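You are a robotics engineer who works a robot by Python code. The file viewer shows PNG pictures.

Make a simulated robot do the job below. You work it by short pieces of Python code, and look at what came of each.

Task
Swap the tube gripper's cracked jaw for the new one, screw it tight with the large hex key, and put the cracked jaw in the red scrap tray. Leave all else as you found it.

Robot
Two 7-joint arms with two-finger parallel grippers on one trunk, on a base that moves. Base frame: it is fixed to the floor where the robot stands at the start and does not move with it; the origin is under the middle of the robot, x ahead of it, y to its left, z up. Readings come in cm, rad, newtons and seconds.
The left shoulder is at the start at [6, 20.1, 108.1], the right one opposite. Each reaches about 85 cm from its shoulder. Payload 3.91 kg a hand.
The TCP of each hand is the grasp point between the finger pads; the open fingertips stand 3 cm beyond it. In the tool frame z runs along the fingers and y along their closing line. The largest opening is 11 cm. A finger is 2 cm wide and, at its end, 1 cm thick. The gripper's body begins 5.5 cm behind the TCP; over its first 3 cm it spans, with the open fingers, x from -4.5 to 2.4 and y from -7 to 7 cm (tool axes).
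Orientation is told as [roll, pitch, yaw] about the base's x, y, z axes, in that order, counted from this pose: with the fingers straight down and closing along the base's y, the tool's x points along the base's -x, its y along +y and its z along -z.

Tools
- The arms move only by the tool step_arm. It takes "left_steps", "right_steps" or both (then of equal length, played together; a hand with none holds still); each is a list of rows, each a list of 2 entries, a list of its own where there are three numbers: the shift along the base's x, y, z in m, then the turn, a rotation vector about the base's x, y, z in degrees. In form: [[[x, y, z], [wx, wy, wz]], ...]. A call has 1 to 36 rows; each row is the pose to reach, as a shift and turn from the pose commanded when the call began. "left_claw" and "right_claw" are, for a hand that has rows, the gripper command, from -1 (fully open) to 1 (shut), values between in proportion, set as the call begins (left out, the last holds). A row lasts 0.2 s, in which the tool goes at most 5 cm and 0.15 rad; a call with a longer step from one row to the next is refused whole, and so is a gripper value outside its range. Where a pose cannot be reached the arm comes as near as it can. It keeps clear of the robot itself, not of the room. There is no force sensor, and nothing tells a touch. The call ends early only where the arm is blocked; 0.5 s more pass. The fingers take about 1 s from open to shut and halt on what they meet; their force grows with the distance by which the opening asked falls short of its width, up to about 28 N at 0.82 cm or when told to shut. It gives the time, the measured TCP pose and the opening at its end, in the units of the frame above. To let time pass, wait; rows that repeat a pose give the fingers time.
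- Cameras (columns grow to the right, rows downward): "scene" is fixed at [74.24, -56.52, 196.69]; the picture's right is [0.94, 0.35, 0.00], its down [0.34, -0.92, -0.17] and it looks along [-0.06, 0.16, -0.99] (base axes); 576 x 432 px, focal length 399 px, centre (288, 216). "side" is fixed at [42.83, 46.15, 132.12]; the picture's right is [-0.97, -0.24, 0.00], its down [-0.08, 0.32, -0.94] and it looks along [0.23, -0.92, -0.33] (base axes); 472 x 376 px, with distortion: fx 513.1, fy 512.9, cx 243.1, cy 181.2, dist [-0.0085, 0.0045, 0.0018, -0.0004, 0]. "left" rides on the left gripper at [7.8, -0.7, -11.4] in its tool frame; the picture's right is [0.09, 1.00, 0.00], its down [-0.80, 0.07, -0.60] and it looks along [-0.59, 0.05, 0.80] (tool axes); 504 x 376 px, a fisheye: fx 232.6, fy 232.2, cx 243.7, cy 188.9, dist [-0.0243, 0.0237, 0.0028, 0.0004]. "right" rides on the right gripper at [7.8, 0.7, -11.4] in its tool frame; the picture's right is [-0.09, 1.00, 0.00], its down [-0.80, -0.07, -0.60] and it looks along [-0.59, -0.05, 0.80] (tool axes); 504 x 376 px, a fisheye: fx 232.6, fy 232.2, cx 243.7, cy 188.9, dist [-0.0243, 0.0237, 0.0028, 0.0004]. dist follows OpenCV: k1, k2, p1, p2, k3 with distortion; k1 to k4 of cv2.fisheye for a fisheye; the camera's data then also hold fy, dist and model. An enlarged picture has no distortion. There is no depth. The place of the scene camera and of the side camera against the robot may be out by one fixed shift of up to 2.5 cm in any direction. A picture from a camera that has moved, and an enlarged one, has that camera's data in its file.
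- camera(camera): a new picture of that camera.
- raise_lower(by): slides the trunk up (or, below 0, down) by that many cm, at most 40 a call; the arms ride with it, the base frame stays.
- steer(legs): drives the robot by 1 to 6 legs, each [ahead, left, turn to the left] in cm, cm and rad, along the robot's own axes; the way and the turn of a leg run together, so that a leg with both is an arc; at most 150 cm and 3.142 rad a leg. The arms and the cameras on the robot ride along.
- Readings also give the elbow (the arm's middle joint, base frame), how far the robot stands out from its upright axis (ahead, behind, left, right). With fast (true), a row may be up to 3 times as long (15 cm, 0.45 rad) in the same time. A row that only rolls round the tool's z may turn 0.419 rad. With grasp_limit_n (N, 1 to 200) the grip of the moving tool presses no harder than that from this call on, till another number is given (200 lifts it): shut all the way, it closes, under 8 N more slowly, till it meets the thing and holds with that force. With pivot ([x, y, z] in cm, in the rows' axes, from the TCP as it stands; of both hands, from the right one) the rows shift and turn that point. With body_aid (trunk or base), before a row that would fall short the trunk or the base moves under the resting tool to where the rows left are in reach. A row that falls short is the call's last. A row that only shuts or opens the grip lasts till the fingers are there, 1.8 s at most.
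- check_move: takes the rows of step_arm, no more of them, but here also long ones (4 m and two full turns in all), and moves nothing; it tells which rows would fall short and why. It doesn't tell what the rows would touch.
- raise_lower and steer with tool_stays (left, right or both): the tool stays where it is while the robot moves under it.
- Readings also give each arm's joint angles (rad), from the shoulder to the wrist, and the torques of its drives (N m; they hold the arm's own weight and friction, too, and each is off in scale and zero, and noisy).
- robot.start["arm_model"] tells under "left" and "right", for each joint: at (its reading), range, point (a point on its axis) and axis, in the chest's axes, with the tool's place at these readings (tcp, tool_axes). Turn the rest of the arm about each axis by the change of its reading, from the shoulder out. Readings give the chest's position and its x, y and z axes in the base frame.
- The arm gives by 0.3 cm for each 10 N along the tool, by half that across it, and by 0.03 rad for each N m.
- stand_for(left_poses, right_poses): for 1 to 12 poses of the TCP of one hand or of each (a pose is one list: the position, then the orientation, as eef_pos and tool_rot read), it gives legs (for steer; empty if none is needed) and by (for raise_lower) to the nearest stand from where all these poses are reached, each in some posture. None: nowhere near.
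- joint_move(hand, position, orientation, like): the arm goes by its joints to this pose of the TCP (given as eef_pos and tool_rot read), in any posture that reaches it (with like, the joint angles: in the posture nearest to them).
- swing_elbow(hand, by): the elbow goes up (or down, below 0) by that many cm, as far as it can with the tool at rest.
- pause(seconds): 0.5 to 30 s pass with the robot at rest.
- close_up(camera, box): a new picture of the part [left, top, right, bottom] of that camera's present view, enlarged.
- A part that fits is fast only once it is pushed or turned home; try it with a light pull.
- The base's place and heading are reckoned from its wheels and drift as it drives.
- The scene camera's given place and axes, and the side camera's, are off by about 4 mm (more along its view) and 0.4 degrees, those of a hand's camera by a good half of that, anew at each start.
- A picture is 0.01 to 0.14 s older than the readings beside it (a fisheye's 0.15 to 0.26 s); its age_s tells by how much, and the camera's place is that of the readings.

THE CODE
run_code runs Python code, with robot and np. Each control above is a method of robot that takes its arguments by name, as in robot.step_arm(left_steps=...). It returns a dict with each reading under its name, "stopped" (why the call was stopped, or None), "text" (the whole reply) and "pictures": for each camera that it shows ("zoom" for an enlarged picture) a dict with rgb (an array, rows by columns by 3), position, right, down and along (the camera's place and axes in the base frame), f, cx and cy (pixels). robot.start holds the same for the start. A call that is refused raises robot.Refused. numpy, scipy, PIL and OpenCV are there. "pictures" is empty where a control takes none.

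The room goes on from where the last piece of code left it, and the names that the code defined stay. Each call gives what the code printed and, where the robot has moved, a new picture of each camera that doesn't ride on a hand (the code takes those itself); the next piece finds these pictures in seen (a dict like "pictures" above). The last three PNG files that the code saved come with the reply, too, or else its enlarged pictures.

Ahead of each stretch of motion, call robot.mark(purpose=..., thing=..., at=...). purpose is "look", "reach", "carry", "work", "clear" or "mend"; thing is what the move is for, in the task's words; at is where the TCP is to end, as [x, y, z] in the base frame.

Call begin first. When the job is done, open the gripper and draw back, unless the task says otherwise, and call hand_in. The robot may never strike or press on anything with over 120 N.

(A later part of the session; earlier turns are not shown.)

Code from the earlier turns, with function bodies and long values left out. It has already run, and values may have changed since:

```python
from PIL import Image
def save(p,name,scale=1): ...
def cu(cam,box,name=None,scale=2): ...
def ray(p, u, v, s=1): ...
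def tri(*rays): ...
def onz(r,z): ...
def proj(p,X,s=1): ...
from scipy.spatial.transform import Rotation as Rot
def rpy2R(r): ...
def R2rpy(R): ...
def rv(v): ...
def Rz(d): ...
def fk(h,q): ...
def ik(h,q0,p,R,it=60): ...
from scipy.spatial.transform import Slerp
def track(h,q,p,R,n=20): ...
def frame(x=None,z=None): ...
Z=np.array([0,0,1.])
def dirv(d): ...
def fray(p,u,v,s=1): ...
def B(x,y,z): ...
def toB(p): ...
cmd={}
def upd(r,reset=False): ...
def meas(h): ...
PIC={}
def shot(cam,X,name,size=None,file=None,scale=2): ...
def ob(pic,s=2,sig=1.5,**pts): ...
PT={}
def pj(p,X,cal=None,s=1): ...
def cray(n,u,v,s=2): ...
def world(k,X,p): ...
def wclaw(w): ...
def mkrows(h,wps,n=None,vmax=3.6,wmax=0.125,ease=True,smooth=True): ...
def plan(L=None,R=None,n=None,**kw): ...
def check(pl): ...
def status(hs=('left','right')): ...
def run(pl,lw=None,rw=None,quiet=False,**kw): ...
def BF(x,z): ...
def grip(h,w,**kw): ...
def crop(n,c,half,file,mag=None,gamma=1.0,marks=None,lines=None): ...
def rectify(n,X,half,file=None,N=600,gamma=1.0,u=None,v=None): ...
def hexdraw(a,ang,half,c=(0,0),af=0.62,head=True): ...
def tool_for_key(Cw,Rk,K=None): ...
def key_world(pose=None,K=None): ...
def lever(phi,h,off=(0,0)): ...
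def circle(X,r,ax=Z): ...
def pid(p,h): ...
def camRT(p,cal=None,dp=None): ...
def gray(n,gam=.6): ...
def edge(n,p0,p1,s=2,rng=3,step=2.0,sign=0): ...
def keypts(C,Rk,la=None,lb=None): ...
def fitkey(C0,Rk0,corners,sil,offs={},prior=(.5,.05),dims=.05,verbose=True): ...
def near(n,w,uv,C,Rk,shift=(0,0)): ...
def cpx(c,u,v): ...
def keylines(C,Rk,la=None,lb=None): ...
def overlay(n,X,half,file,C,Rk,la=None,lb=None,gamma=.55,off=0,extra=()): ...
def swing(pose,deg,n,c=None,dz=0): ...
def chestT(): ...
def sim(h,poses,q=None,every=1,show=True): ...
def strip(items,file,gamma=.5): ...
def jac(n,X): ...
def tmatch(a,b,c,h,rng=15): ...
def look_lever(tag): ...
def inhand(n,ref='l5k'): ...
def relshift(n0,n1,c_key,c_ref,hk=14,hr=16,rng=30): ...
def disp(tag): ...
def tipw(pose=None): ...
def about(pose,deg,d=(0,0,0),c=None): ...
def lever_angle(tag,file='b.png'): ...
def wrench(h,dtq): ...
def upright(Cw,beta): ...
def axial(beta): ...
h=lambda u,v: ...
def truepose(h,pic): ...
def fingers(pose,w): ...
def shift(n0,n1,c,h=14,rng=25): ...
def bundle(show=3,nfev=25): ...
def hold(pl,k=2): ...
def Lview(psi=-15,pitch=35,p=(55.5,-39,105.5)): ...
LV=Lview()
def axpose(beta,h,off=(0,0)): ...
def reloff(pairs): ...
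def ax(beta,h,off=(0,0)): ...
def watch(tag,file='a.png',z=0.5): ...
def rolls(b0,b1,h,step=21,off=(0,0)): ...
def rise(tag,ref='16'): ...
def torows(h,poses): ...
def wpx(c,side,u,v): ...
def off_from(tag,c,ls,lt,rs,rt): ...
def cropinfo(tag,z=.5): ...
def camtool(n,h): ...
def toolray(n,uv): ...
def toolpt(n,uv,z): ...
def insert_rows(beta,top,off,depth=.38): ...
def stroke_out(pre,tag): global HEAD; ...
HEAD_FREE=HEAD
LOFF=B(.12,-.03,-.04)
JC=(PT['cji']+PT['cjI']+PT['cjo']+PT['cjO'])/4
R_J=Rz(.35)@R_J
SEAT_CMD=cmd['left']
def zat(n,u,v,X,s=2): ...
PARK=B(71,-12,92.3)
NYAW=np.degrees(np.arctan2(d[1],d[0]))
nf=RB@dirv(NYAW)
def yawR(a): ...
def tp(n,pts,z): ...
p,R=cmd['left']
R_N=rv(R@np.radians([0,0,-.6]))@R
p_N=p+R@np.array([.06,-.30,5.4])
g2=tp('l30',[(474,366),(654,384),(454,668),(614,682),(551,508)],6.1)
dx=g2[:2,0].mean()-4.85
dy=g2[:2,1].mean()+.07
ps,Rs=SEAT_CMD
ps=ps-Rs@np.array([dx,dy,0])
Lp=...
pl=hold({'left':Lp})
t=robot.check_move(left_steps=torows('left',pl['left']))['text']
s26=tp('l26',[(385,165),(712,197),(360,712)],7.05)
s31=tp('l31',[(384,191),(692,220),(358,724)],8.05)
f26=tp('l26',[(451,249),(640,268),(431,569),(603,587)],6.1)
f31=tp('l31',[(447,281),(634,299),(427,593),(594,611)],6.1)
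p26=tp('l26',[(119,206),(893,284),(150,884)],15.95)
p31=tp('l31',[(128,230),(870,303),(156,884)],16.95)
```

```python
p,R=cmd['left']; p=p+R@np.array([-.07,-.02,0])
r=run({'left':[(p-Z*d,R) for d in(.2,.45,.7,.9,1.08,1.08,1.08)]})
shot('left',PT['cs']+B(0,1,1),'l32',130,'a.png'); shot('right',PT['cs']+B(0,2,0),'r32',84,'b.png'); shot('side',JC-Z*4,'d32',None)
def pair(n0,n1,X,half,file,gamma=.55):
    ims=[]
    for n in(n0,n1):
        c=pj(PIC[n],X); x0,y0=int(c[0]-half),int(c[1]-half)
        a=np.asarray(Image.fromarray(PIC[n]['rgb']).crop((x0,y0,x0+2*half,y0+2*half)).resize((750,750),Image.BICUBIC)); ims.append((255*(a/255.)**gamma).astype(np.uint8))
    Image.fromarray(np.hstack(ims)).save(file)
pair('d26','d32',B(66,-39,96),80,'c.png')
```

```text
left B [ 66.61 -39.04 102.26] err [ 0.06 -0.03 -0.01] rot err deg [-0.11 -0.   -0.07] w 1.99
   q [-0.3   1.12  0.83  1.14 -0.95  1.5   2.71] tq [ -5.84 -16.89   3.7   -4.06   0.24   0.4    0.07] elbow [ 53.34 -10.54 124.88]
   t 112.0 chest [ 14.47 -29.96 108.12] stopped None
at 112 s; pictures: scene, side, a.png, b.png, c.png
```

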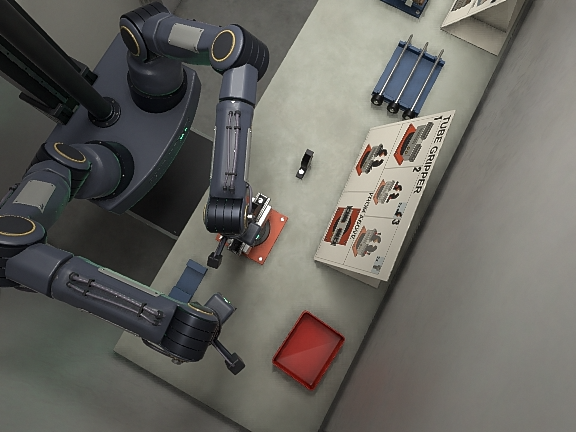

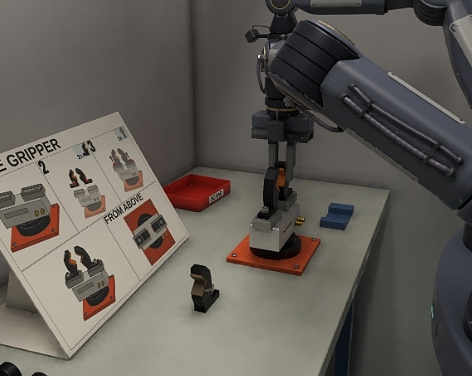

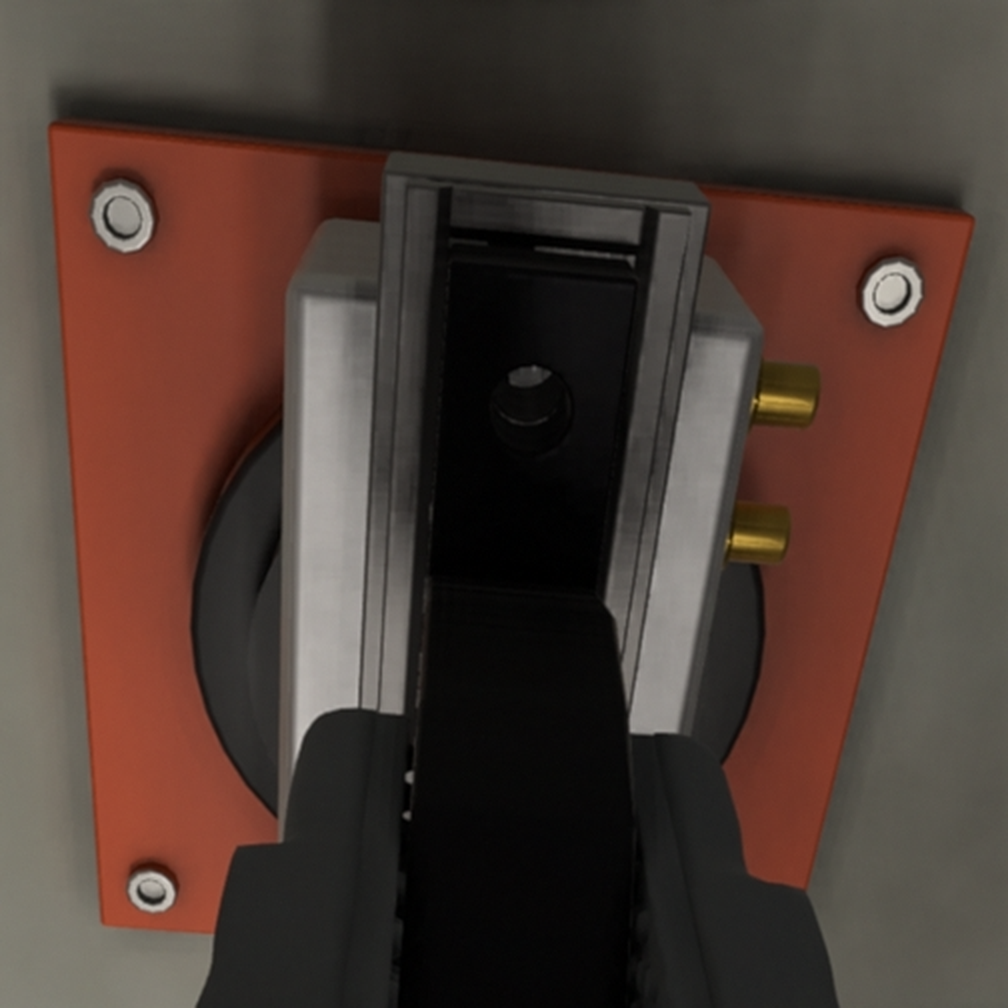

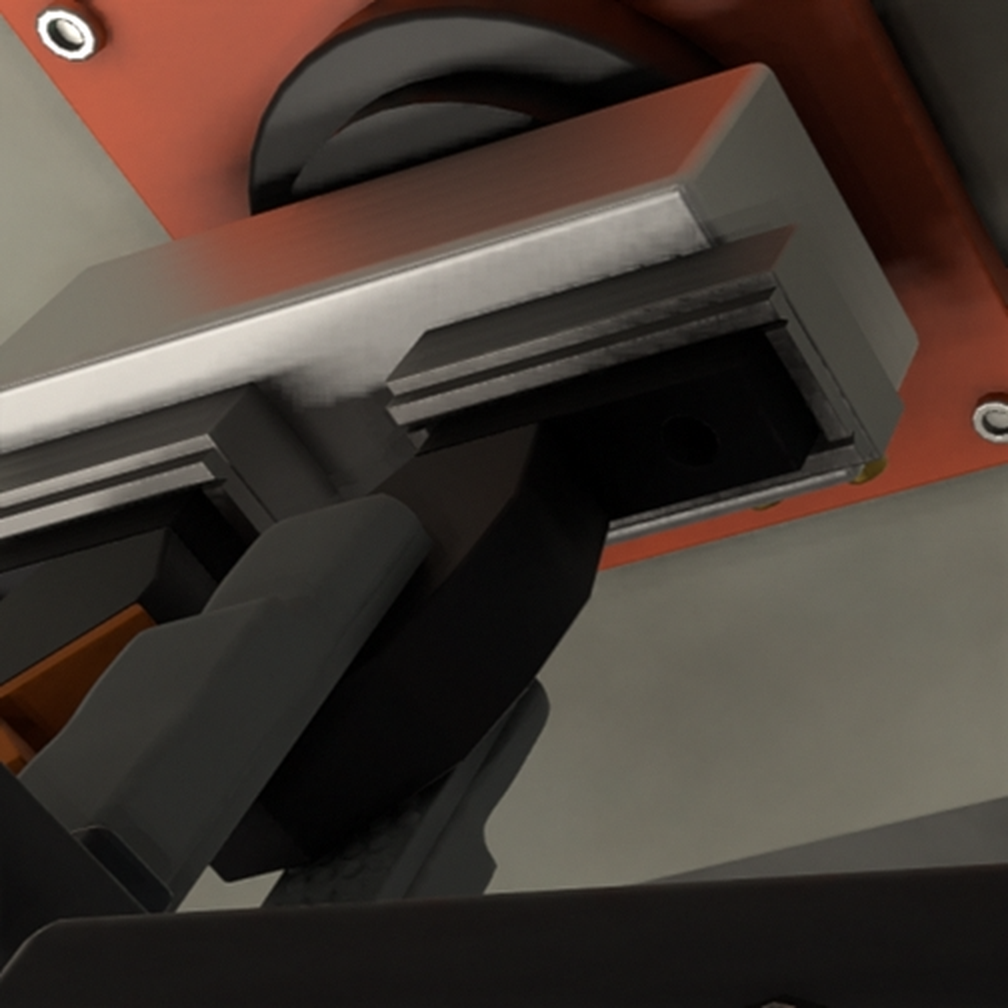

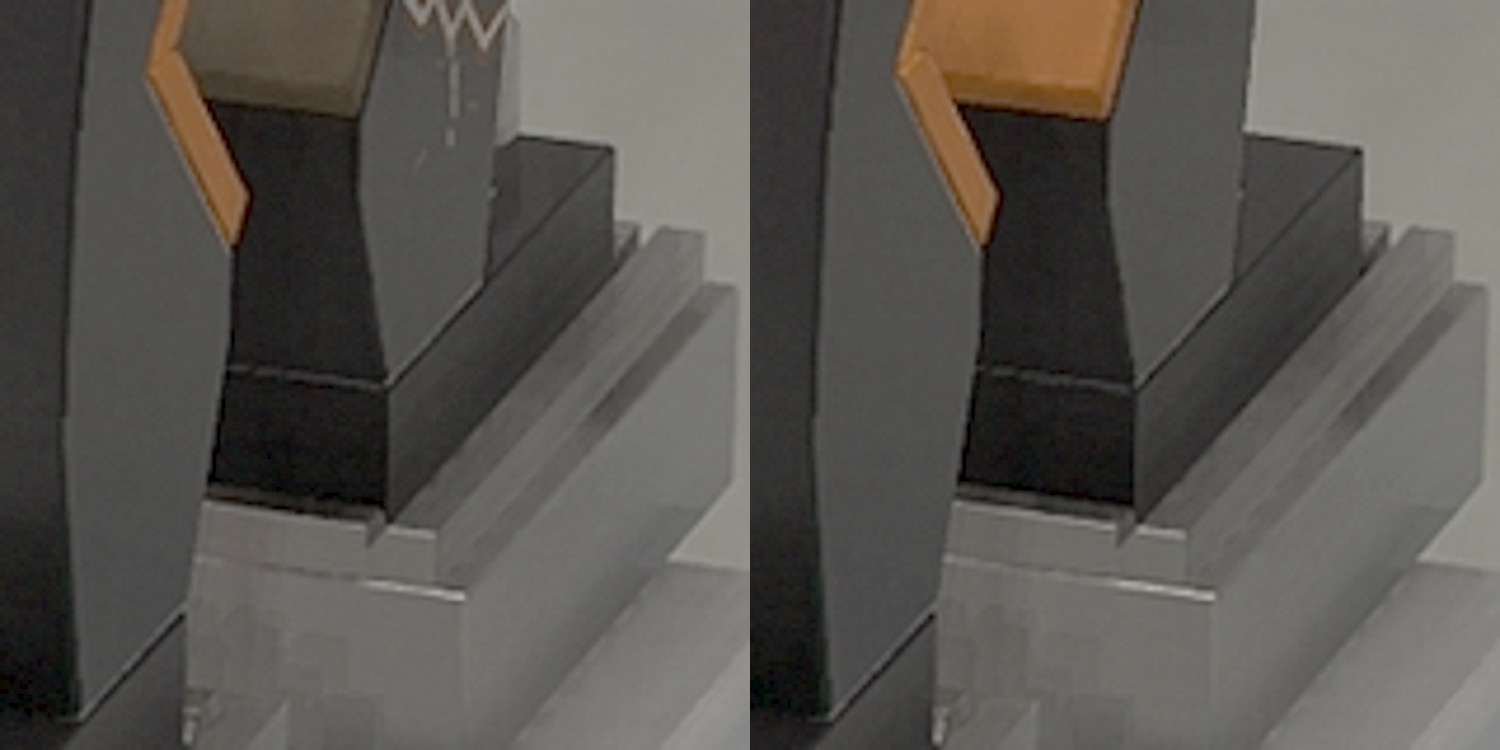

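```python
SP=onz(cray('s29',504,587),87.55); print(toB(SP))
hp=toolpt('l28',np.array([497,521])/2,6.1-1.35); print(hp,toB(PARK+LOFF+R_J@hp))
SPc=PARK+R_J@hp     # head top, in commanded coordinates
p_S=SPc+R_J[:,0]*.3+Z*2.22
robot.mark(purpose='clear',thing='new jaw',at=list(cmd['left'][0]+Z*6))
r=grip('left',3.2,quiet=True)
p0=cmd['left'][0]
Lp=mkrows('left',[(p0+Z*3,R_J),(p0+B(.3,1,6.3),R_J),(B(68.5,-29,108.3),R_J),(p_S+B(0,-1.2,9),R_J),(p_S+Z*2.2,R_J)],vmax=3.2)
print(len(Lp)); 
robot.mark(purpose='reach',thing='screw',at=list(p_S))
r=run(hold({'left':Lp}))
shot('left',SPc,'l33',100,'a.png'); shot('side',SPc+Z*2,'d33',90,'b.png'); shot('right',PT['cs']+B(0,2,0),'r33',84,'c.png'); shot('scene',PT['cs']+B(0,2,-1),'s33',None)
```

```text
[ 71.26 -15.39  87.55]
[ 3.54 -0.13  4.75] [ 71.27 -15.57  87.51]
14
left B [ 71.23 -15.71  91.86] err [ 0.08  0.13 -0.11] rot err deg [ 0.17  0.34 -0.13] w 3.18
   q [ 0.28  1.    0.79  1.49 -1.07  1.24  2.42] tq [ -5.86 -16.93   4.67  -3.8    0.06   0.13   0.06] elbow [ 51.66   6.27 122.82]
   t 116.4 chest [ 14.45 -29.89 108.16] stopped None
at 116 s; pictures: scene, side, a.png, b.png, c.png
```

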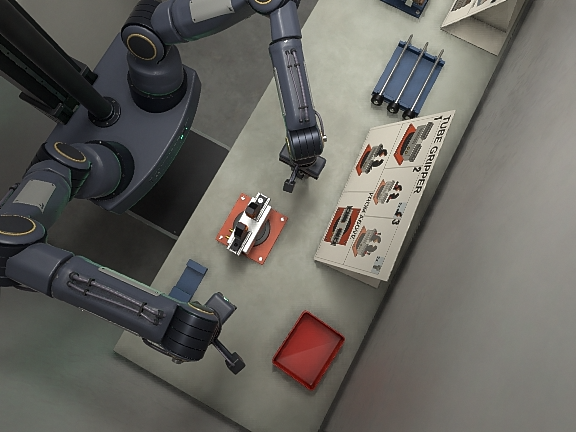

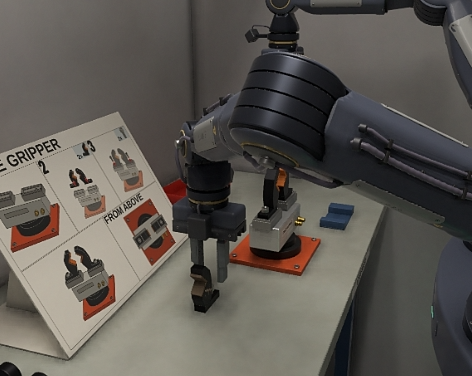

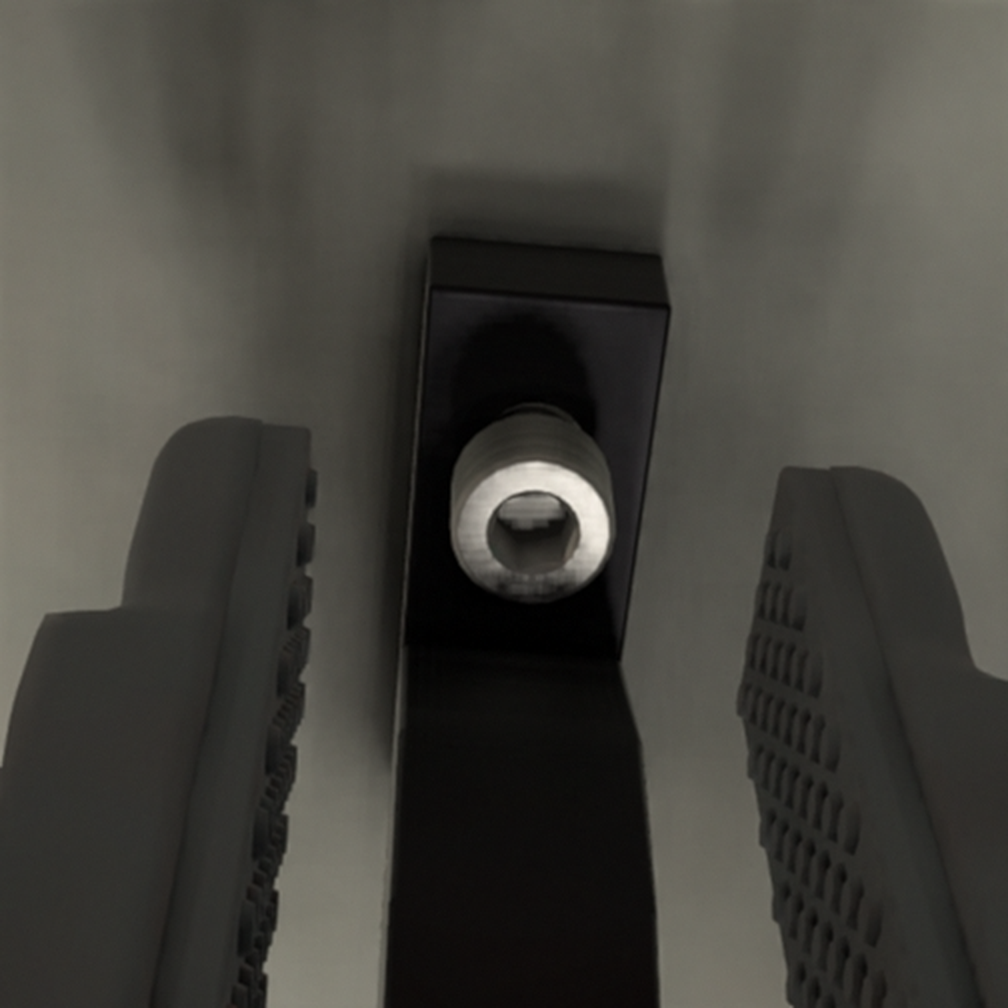

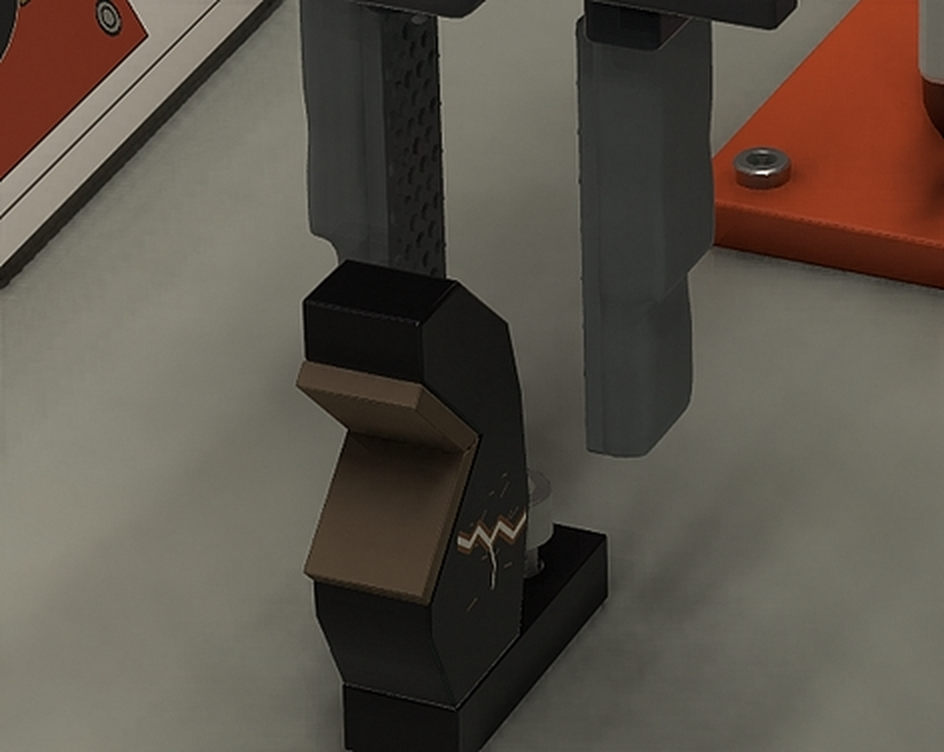

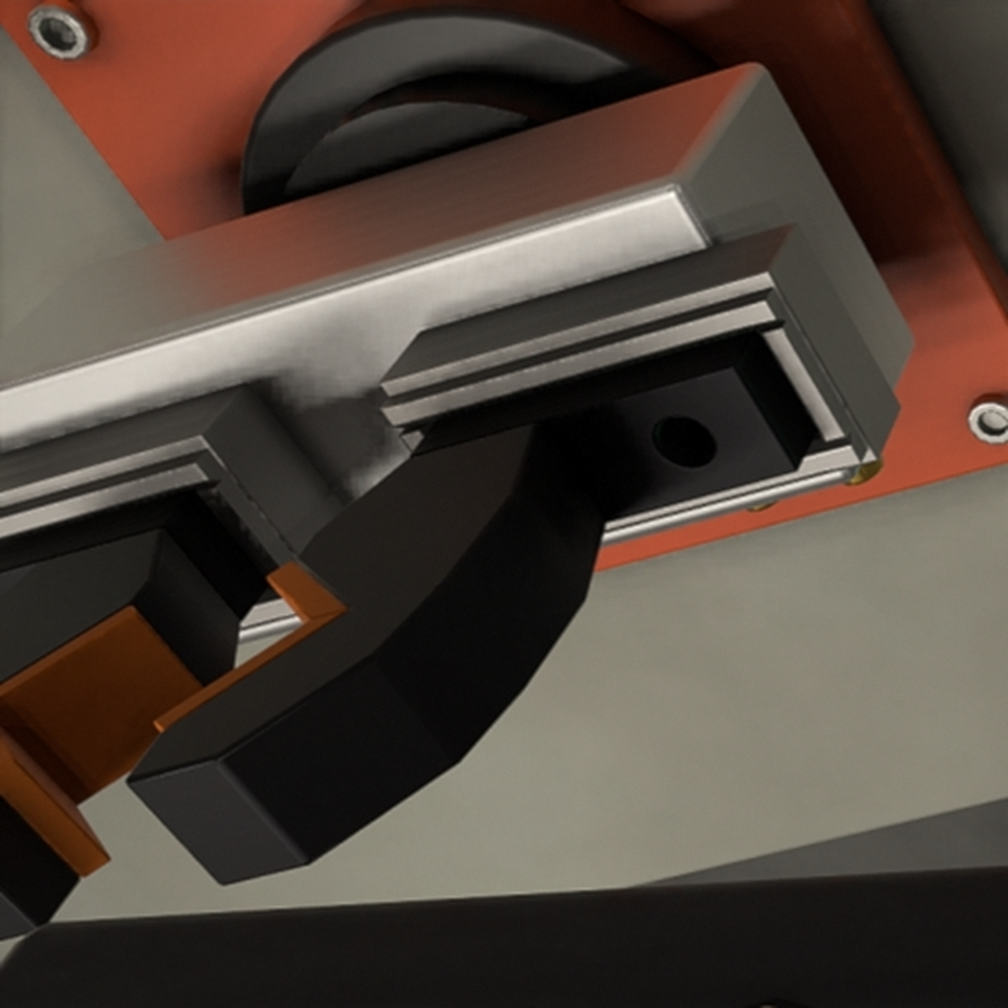

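```python
print('head z by side view',zat('d33',535,487,SP), tri(cray('l33',532,532),cray('s29',504,587)))
for zt in(4.3,4.4,4.5): print(zt,tp('l33',[(532,532),(451,527),(614,537)],zt))
print('foot',tp('l33',[(429,286),(671,306),(407,645),(620,659)],5.7))
print('fingertips',tp('l33',[(309,428),(783,466)],3.0))
```

```text
head z by side view 87.50721953215044 (array([ 68.44, -25.14,  87.45]), [0.020481643181120397, 0.020481643181124554])
4.3 [[-0.24 -0.03  4.3 ]
 [-0.25 -0.67  4.3 ]
 [-0.23  0.62  4.3 ]]
4.4 [[-0.29 -0.02  4.4 ]
 [-0.3  -0.67  4.4 ]
 [-0.28  0.63  4.4 ]]
4.5 [[-0.34 -0.02  4.5 ]
 [-0.35 -0.66  4.5 ]
 [-0.33  0.64  4.5 ]]
foot [[ 1.15 -0.97  5.7 ]
 [ 1.15  0.98  5.7 ]
 [-2.15 -0.94  5.7 ]
 [-2.13  0.97  5.7 ]]
fingertips [[ 1.09 -1.75  3.  ]
 [ 1.09  1.6   3.  ]]
at 116 s; pictures: none, as the robot has not moved
```

```python
p,R=cmd['left']; p_S=p+R@np.array([0,.05,2.15])
r=run(plan(L=[(p_S,R)],n=4),lw=2.0,quiet=True)
r=grip('left',0)
robot.mark(purpose='carry',thing='screw to the new jaw\'s hole',at=list(PT['cs']+B(0,-.3,2.7)))
r=run({'left':[(p_S+Z*d,R) for d in(.25,.7,1.3,2.0,2.6,2.6)]})
shot('left',p_S+Z*0,'l34',100,'a.png'); shot('side',SPc+Z*2,'d34',90,'b.png')
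```

```text
left B [ 71.33 -15.79  89.7 ] err [ 0.23  0.05 -0.12] rot err deg [-0.23  0.17 -0.19] w 1.2
   q [ 0.29  1.04  0.77  1.5  -1.1   1.21  2.44] tq [ -6.34 -16.01   4.53  -3.85   0.06   0.12   0.03] elbow [ 51.75   6.4  121.34]
   t 119.3 chest [ 14.45 -29.89 108.13] stopped None
left B [ 71.19 -15.83  92.34] err [ 0.08  0.01 -0.08] rot err deg [-0.23  0.17 -0.19] w 1.19
   q [ 0.28  0.99  0.79  1.49 -1.06  1.24  2.42] tq [ -5.86 -17.     4.76  -3.56   0.07   0.15   0.1 ] elbow [ 51.22   6.27 123.15]
   t 120.8 chest [ 14.45 -29.89 108.13] stopped None
at 121 s; pictures: scene, side, a.png, b.png
```

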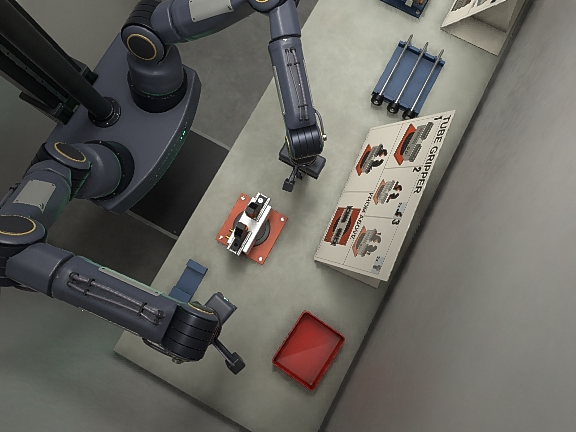

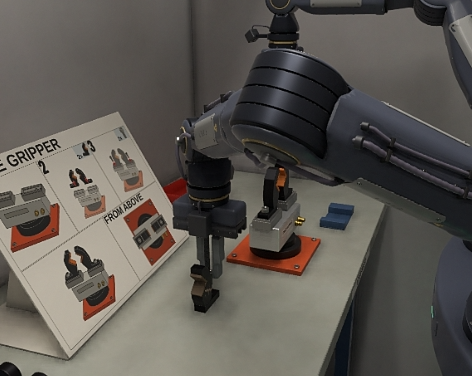

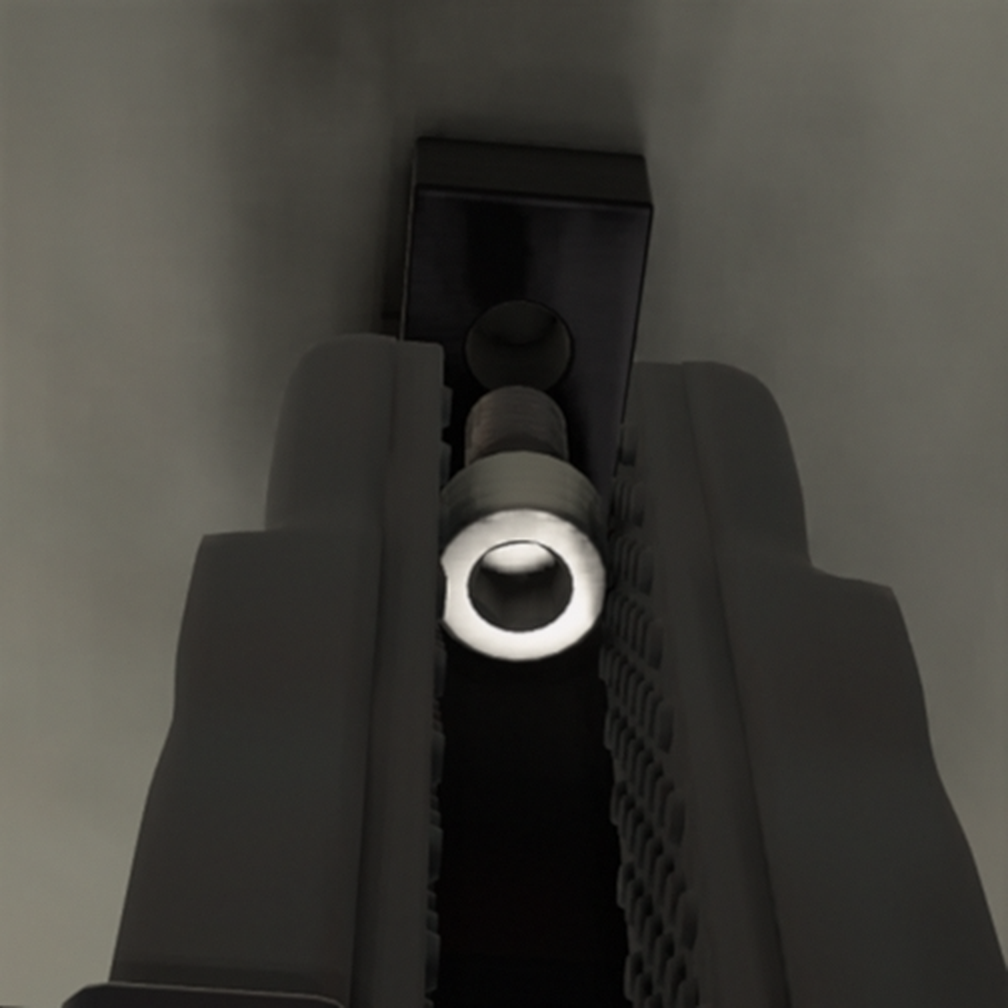

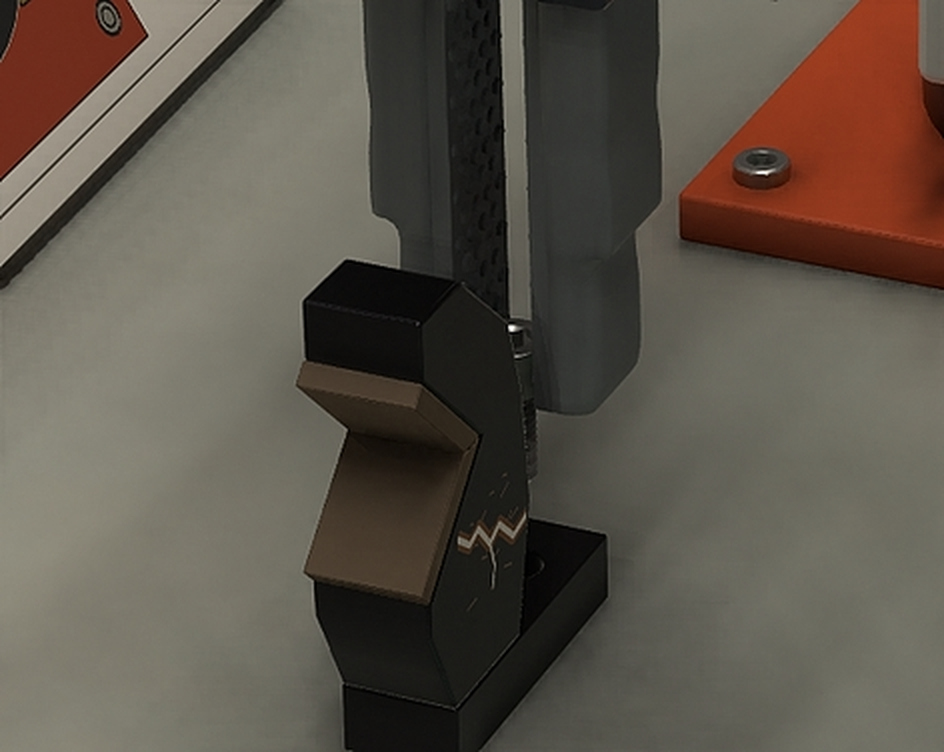

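```python
H34=toolpt('l34',np.array([519,348])/2,6.15); print('hole in tool at pick',H34,'head',toolpt('l34',np.array([521,586])/2,2.23))
hole_c=p0+R_J@np.array([3.37,-.05,0])
T=hole_c-R_J@np.array([H34[0],H34[1],0]); T[2]=p_S[2]+2.6+10.06; print(toB(T))
Lp=mkrows('left',[(B(71.5,-20,98),R_J),(B(72,-29,103.5),R_J),(B(72,-41,104),R_J),(T+B(1.2,-1.2,1.0),R_J),(T,R_J)],vmax=3.2)
print(len(Lp))
r=run(hold({'left':Lp}))
shot('left',T,'l35',100,'a.png'); shot('right',PT['cs']+B(0,0,1),'r35',84,'b.png'); shot('side',PT['cs']+Z*1,'d35',None,'c.png')
```

```text
hole in tool at pick [-0.34 -0.01  6.15] head [-0.34 -0.06  2.23]
[ 66.61 -42.71 102.48]
14
left B [ 66.65 -42.79 102.46] err [ 0.05 -0.08 -0.02] rot err deg [-0.12  0.17 -0.19] w 1.19
   q [-0.39  1.2   0.83  1.   -0.97  1.55  2.71] tq [ -6.19 -18.05   3.58  -4.86   0.     0.18  -0.01] elbow [ 52.97 -14.1  123.64]
   t 124.9 chest [ 14.54 -29.85 108.13] stopped None
at 125 s; pictures: scene, side, a.png, b.png, c.png
```

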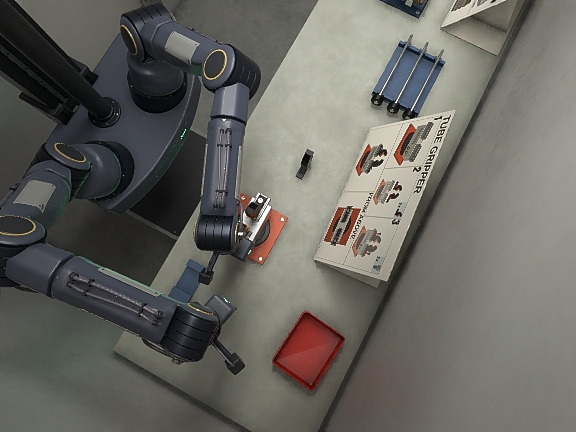

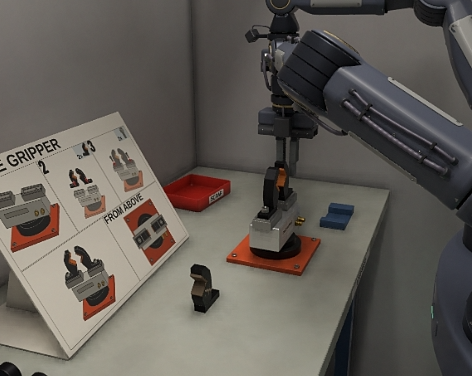

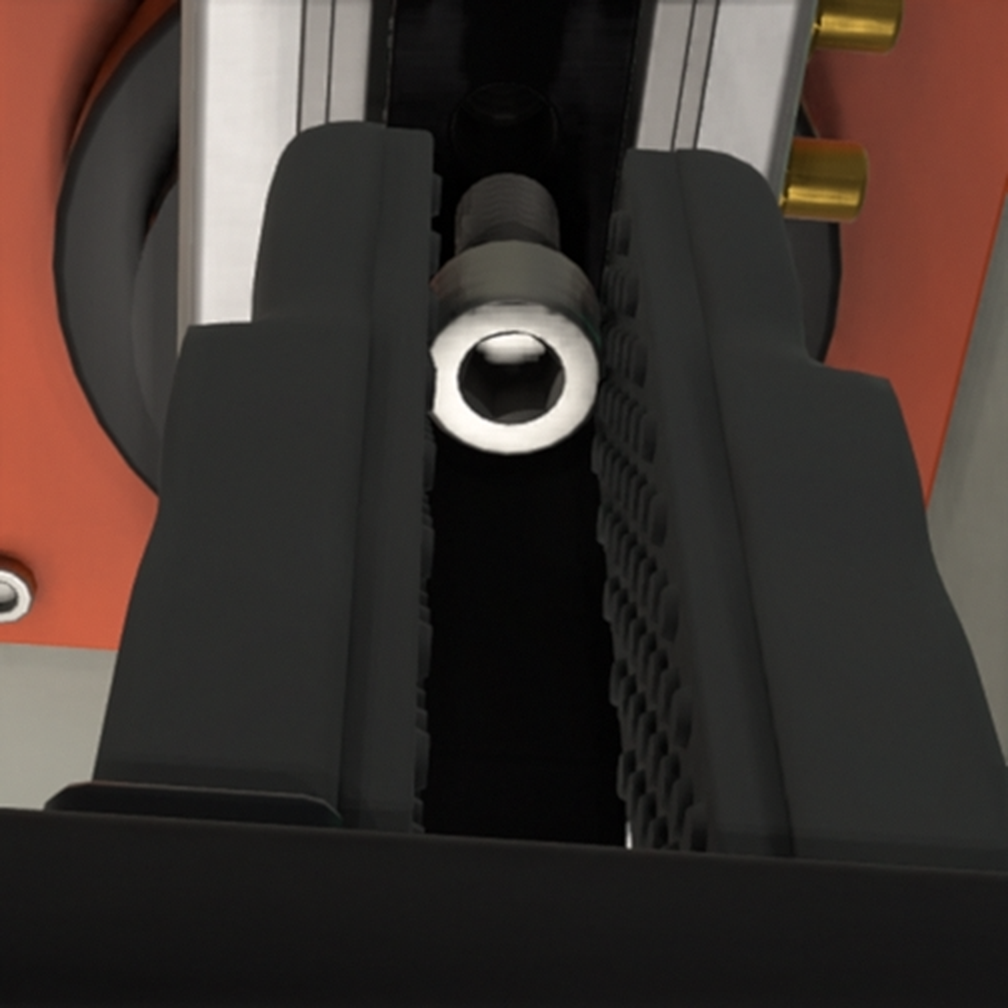

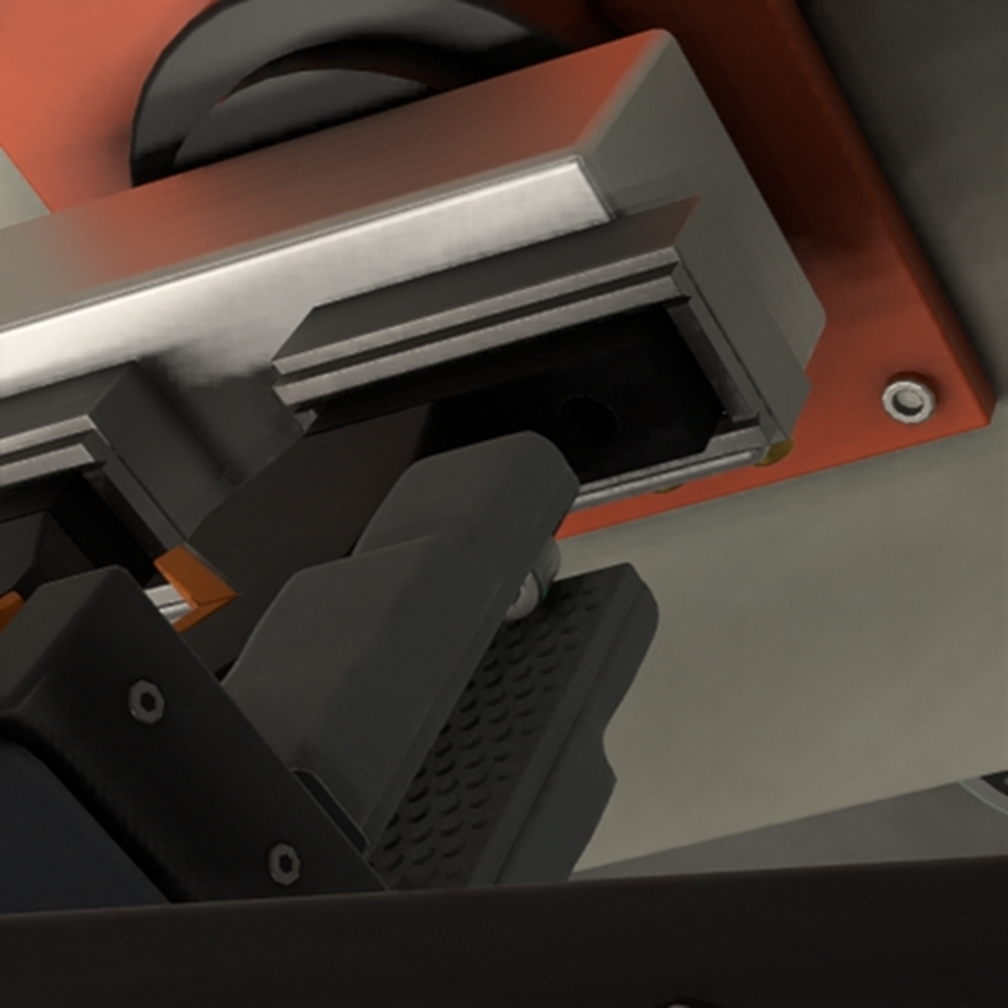

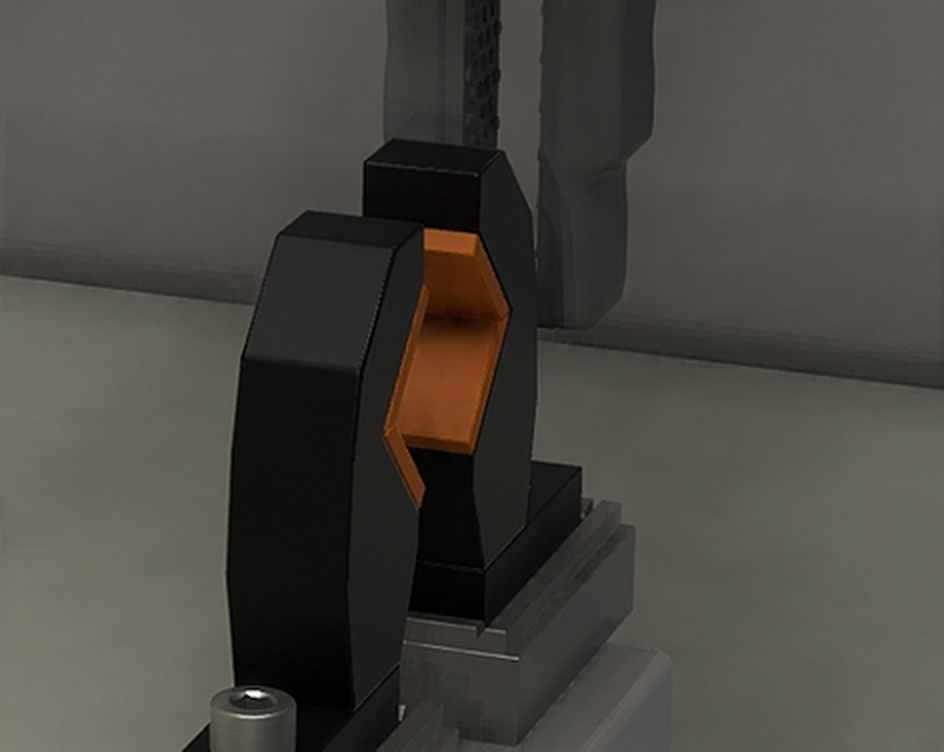

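```python
shot('left',T-Z*5,'l35b',84)
cc=crop('l35b',pj(PIC['l35b'],meas('left')[0]-Z*5.5+B(0,.34,0)),60,'a.png',gamma=.35); print(cc)
c34=crop('l34',(259,190),60,'b.png',gamma=.45); print(c34)
```

```text
(213, 200, 8)
(199, 130, 8)
at 125 s; pictures: a.png, b.png
```

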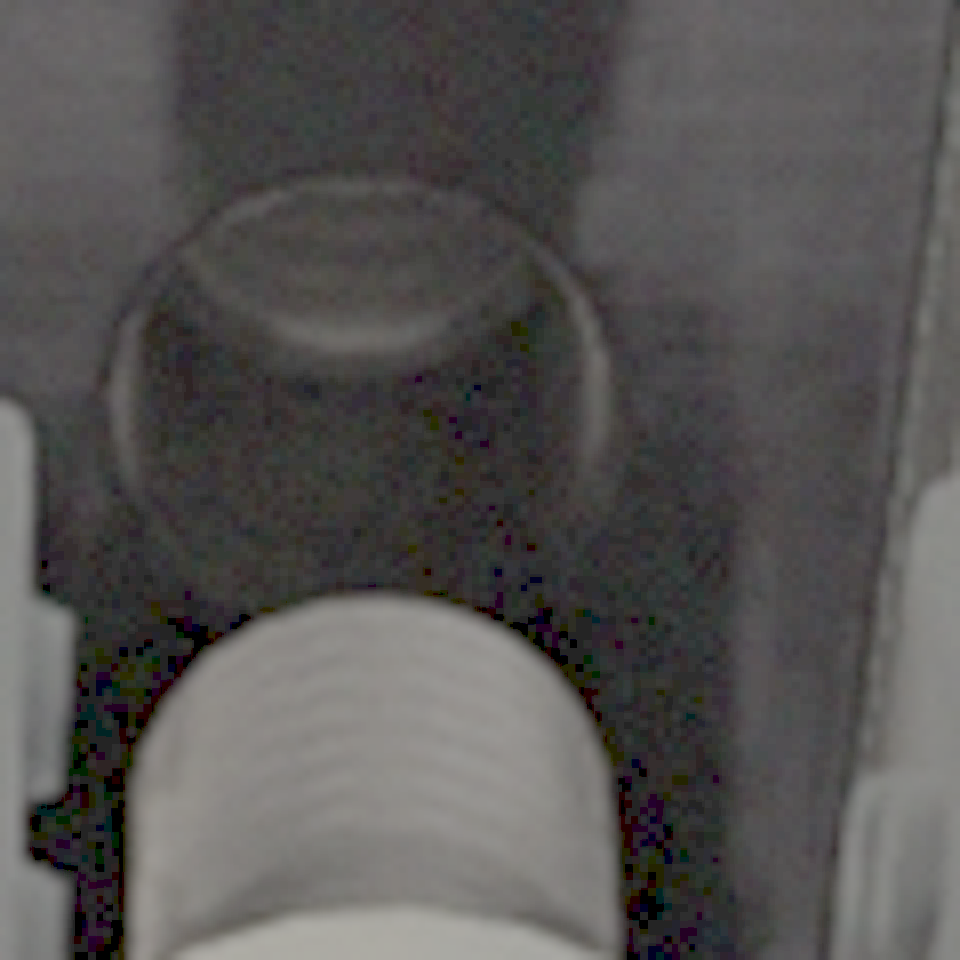

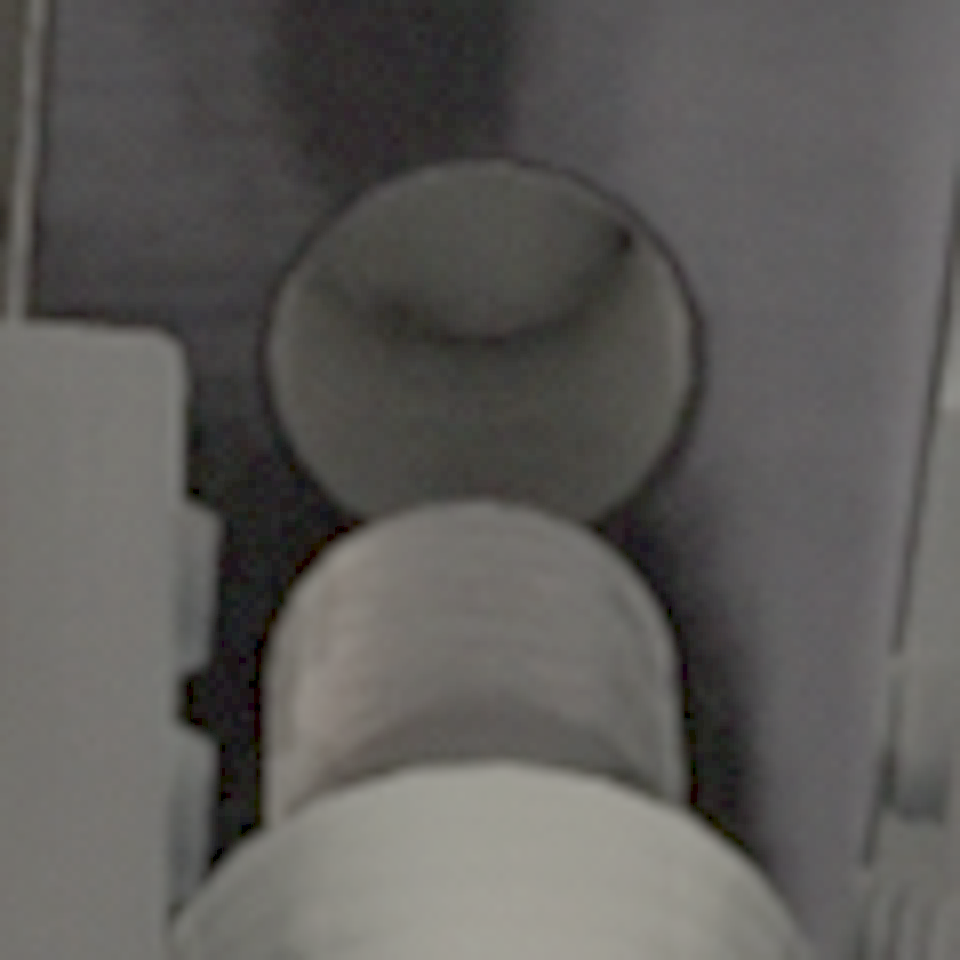

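```python
a=toolpt('l35b',cpx(cc,358,407),6.15); b=toolpt('l34',cpx(c34,482,357),6.15); print(a,b,toolpt('l35b',cpx(cc,378,590),4.7),toolpt('l34',cpx(c34,478,498),4.7))
d=np.array([a[0]-b[0],a[1]+.05,0]); print(d)
T2=T+R_J@d
r=run({'left':[(T2-Z*k,R_J) for k in(.4,.9,1.35,1.75,2.1,2.4,2.58,2.58)]})
shot('left',T-Z*5,'l36',100,'a.png'); shot('side',PT['cs']+Z*1,'d36',None,'b.png')
print('head in hand',)
```

```text
[-0.3  -0.07  6.15] [-0.35 -0.02  6.15] [ 0.03 -0.09  4.7 ] [ 0.02 -0.08  4.7 ]
[ 0.04 -0.02  0.  ]
left B [ 66.72 -42.58  99.9 ] err [0.09 0.18 0.  ] rot err deg [-0.12  0.17 -0.19] w 1.19
   q [-0.37  1.22  0.81  1.04 -0.98  1.49  2.72] tq [ -4.25 -18.92   3.34  -5.55  -0.47   0.02  -0.01] elbow [ 53.85 -14.1  122.91]
   t 126.7 chest [ 14.5  -29.85 108.13] stopped None
head in hand
at 127 s; pictures: scene, side, a.png, b.png
```

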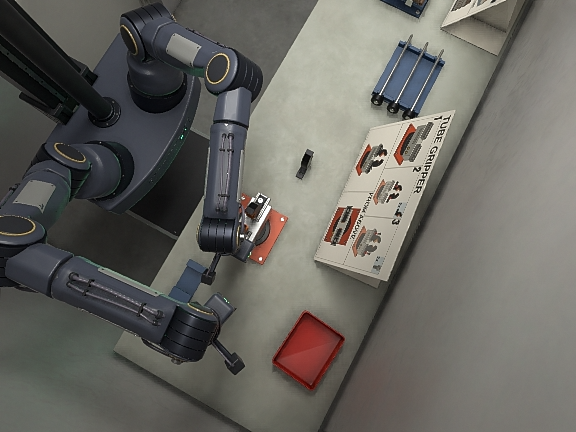

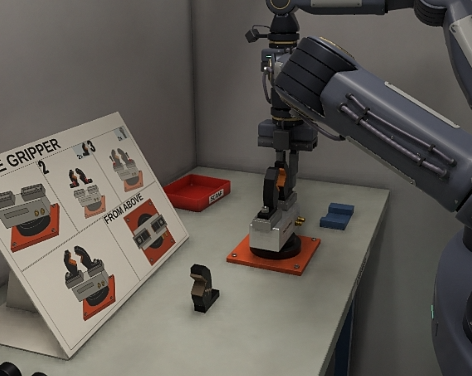

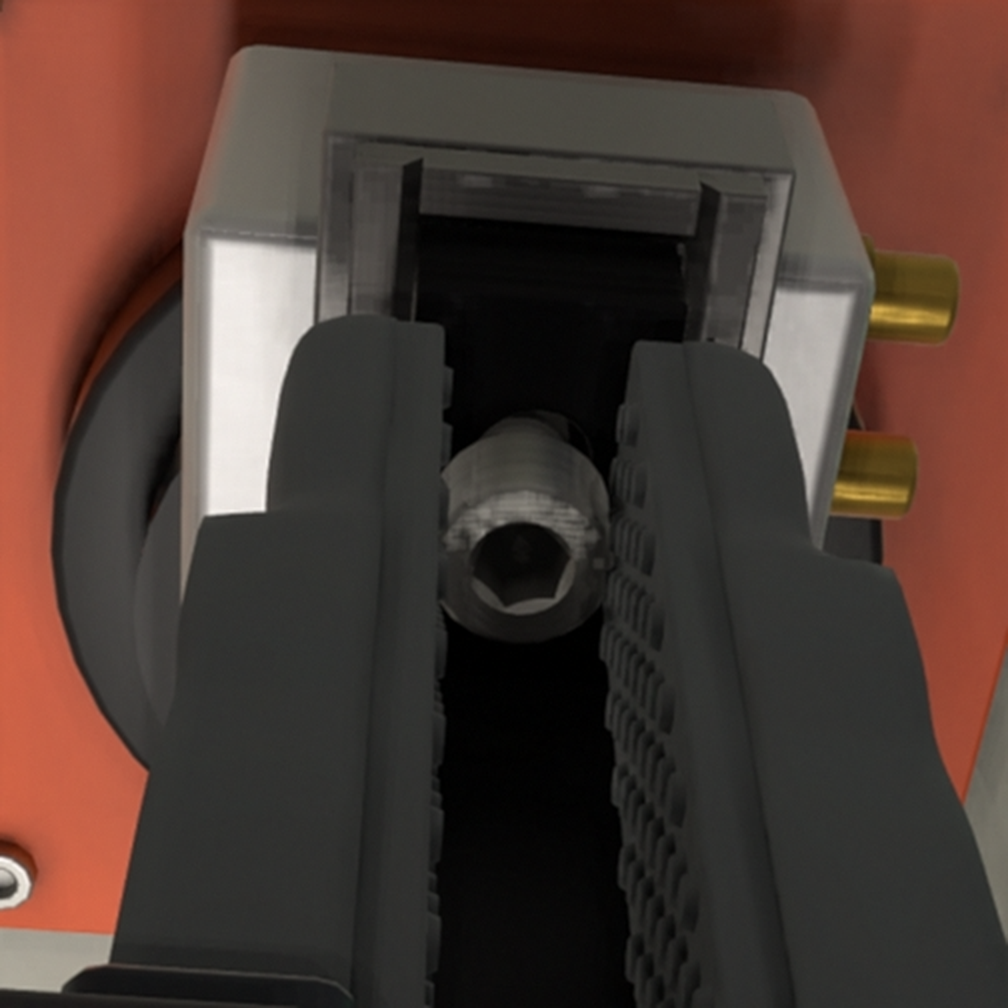

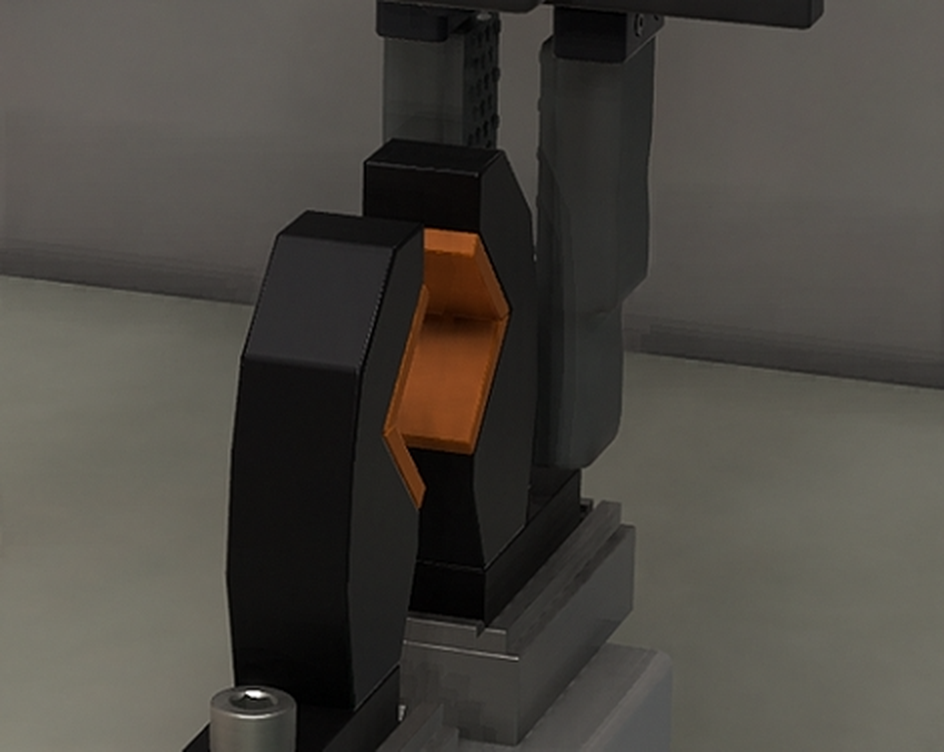

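```python
q=tp('l36',[(505,607),(559,599),(473,570),(522,569)],2.28); ang=[np.degrees(np.arctan2(*toB(R_J@(x-q[3]))[1::-1]))%60 for x in q[:3]]; print(ang)
HX=float(np.mean(ang)); B0=HX+180 if HX<22 else HX+120; print(B0)
robot.mark(purpose='clear',thing='screw',at=list(LV[0]))
r=grip('left',3.4,quiet=True)
p=cmd['left'][0]; sl=Slerp([0,1],Rot.from_matrix([R_J,LV[1]]))
Lp=mkrows('left',[(p+B(0,-.3,3),R_J),(p+B(-4,0,6.5),sl(.15).as_matrix()),(B(57.5,-40,108),sl(.6).as_matrix()),LV],wmax=.135)
HEAD=HEAD_FREE
Rp=[cmd['right']]*(len(Lp)-9)+mkrows('right',[(B(68,-45,110.5),axial(B0-3)),ax(B0,HEAD+.8)],n=10)
Lp=Lp+[Lp[-1]]
print(len(Lp),len(Rp)); sim('left',Lp,every=6)
pl=hold({'left':Lp,'right':Rp}); t=robot.check_move(**{h+'_steps':torows(h,p) for h,p in pl.items()})['text']; print(t)
if 'every row' in t:
    robot.mark(purpose='carry',thing='large hex key to the screw',at=list(Rp[-1][0]))
    r=run(pl); c=watch('37',z=.7); print(c); rise('37')
```

```text
[np.float64(14.739091177316325), np.float64(22.321173638270494), np.float64(6.582438795547229)]
194.547567870378
19 19
0 [-0.39  1.22  0.81  1.01 -0.97  1.52  2.72] 0.0 elbow [ 53.7  -14.51 123.28]
6 [-0.49  1.    0.83  1.37 -1.17  1.55  2.46] 0.0 elbow [ 49.51 -13.52 129.84]
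12 [-0.5   0.85  0.83  1.82 -1.52  1.4   2.19] 0.0 elbow [ 46.66 -10.89 133.28]
18 [-0.46  0.79  0.79  2.1  -1.86  1.25  2.05] 0.0 elbow [ 45.94  -9.22 134.09]
every row is in reach
left B [ 55.6  -39.07 105.37] err [ 0.1  -0.07 -0.13] rot err deg [-0.01 -0.18  0.19] w 3.37
   q [-0.46  0.79  0.79  2.1  -1.86  1.25  2.05] tq [ -3.4  -11.53   3.03  -5.48  -0.71   0.61   0.01] elbow [ 45.75  -9.37 134.03]
right B [ 66.68 -42.27 107.42] err [ 0.02 -0.01 -0.18] rot err deg [0.07 0.2  0.08] w 0.58
   q [ 0.04  0.51  0.44  1.52 -0.55  1.33 -2.84] tq [ -4.42 -11.92   3.39  -5.76   0.05   0.05  -0.05] elbow [ 40.76 -58.43 135.79]
   t 131.8 chest [ 14.28 -29.79 108.17] stopped None
[(199, 162, 5), (186, 186, 5)]
head rise cm 0.505 side px -4.8 match 0.9 0.98
at 132 s; pictures: scene, side, a.png
```

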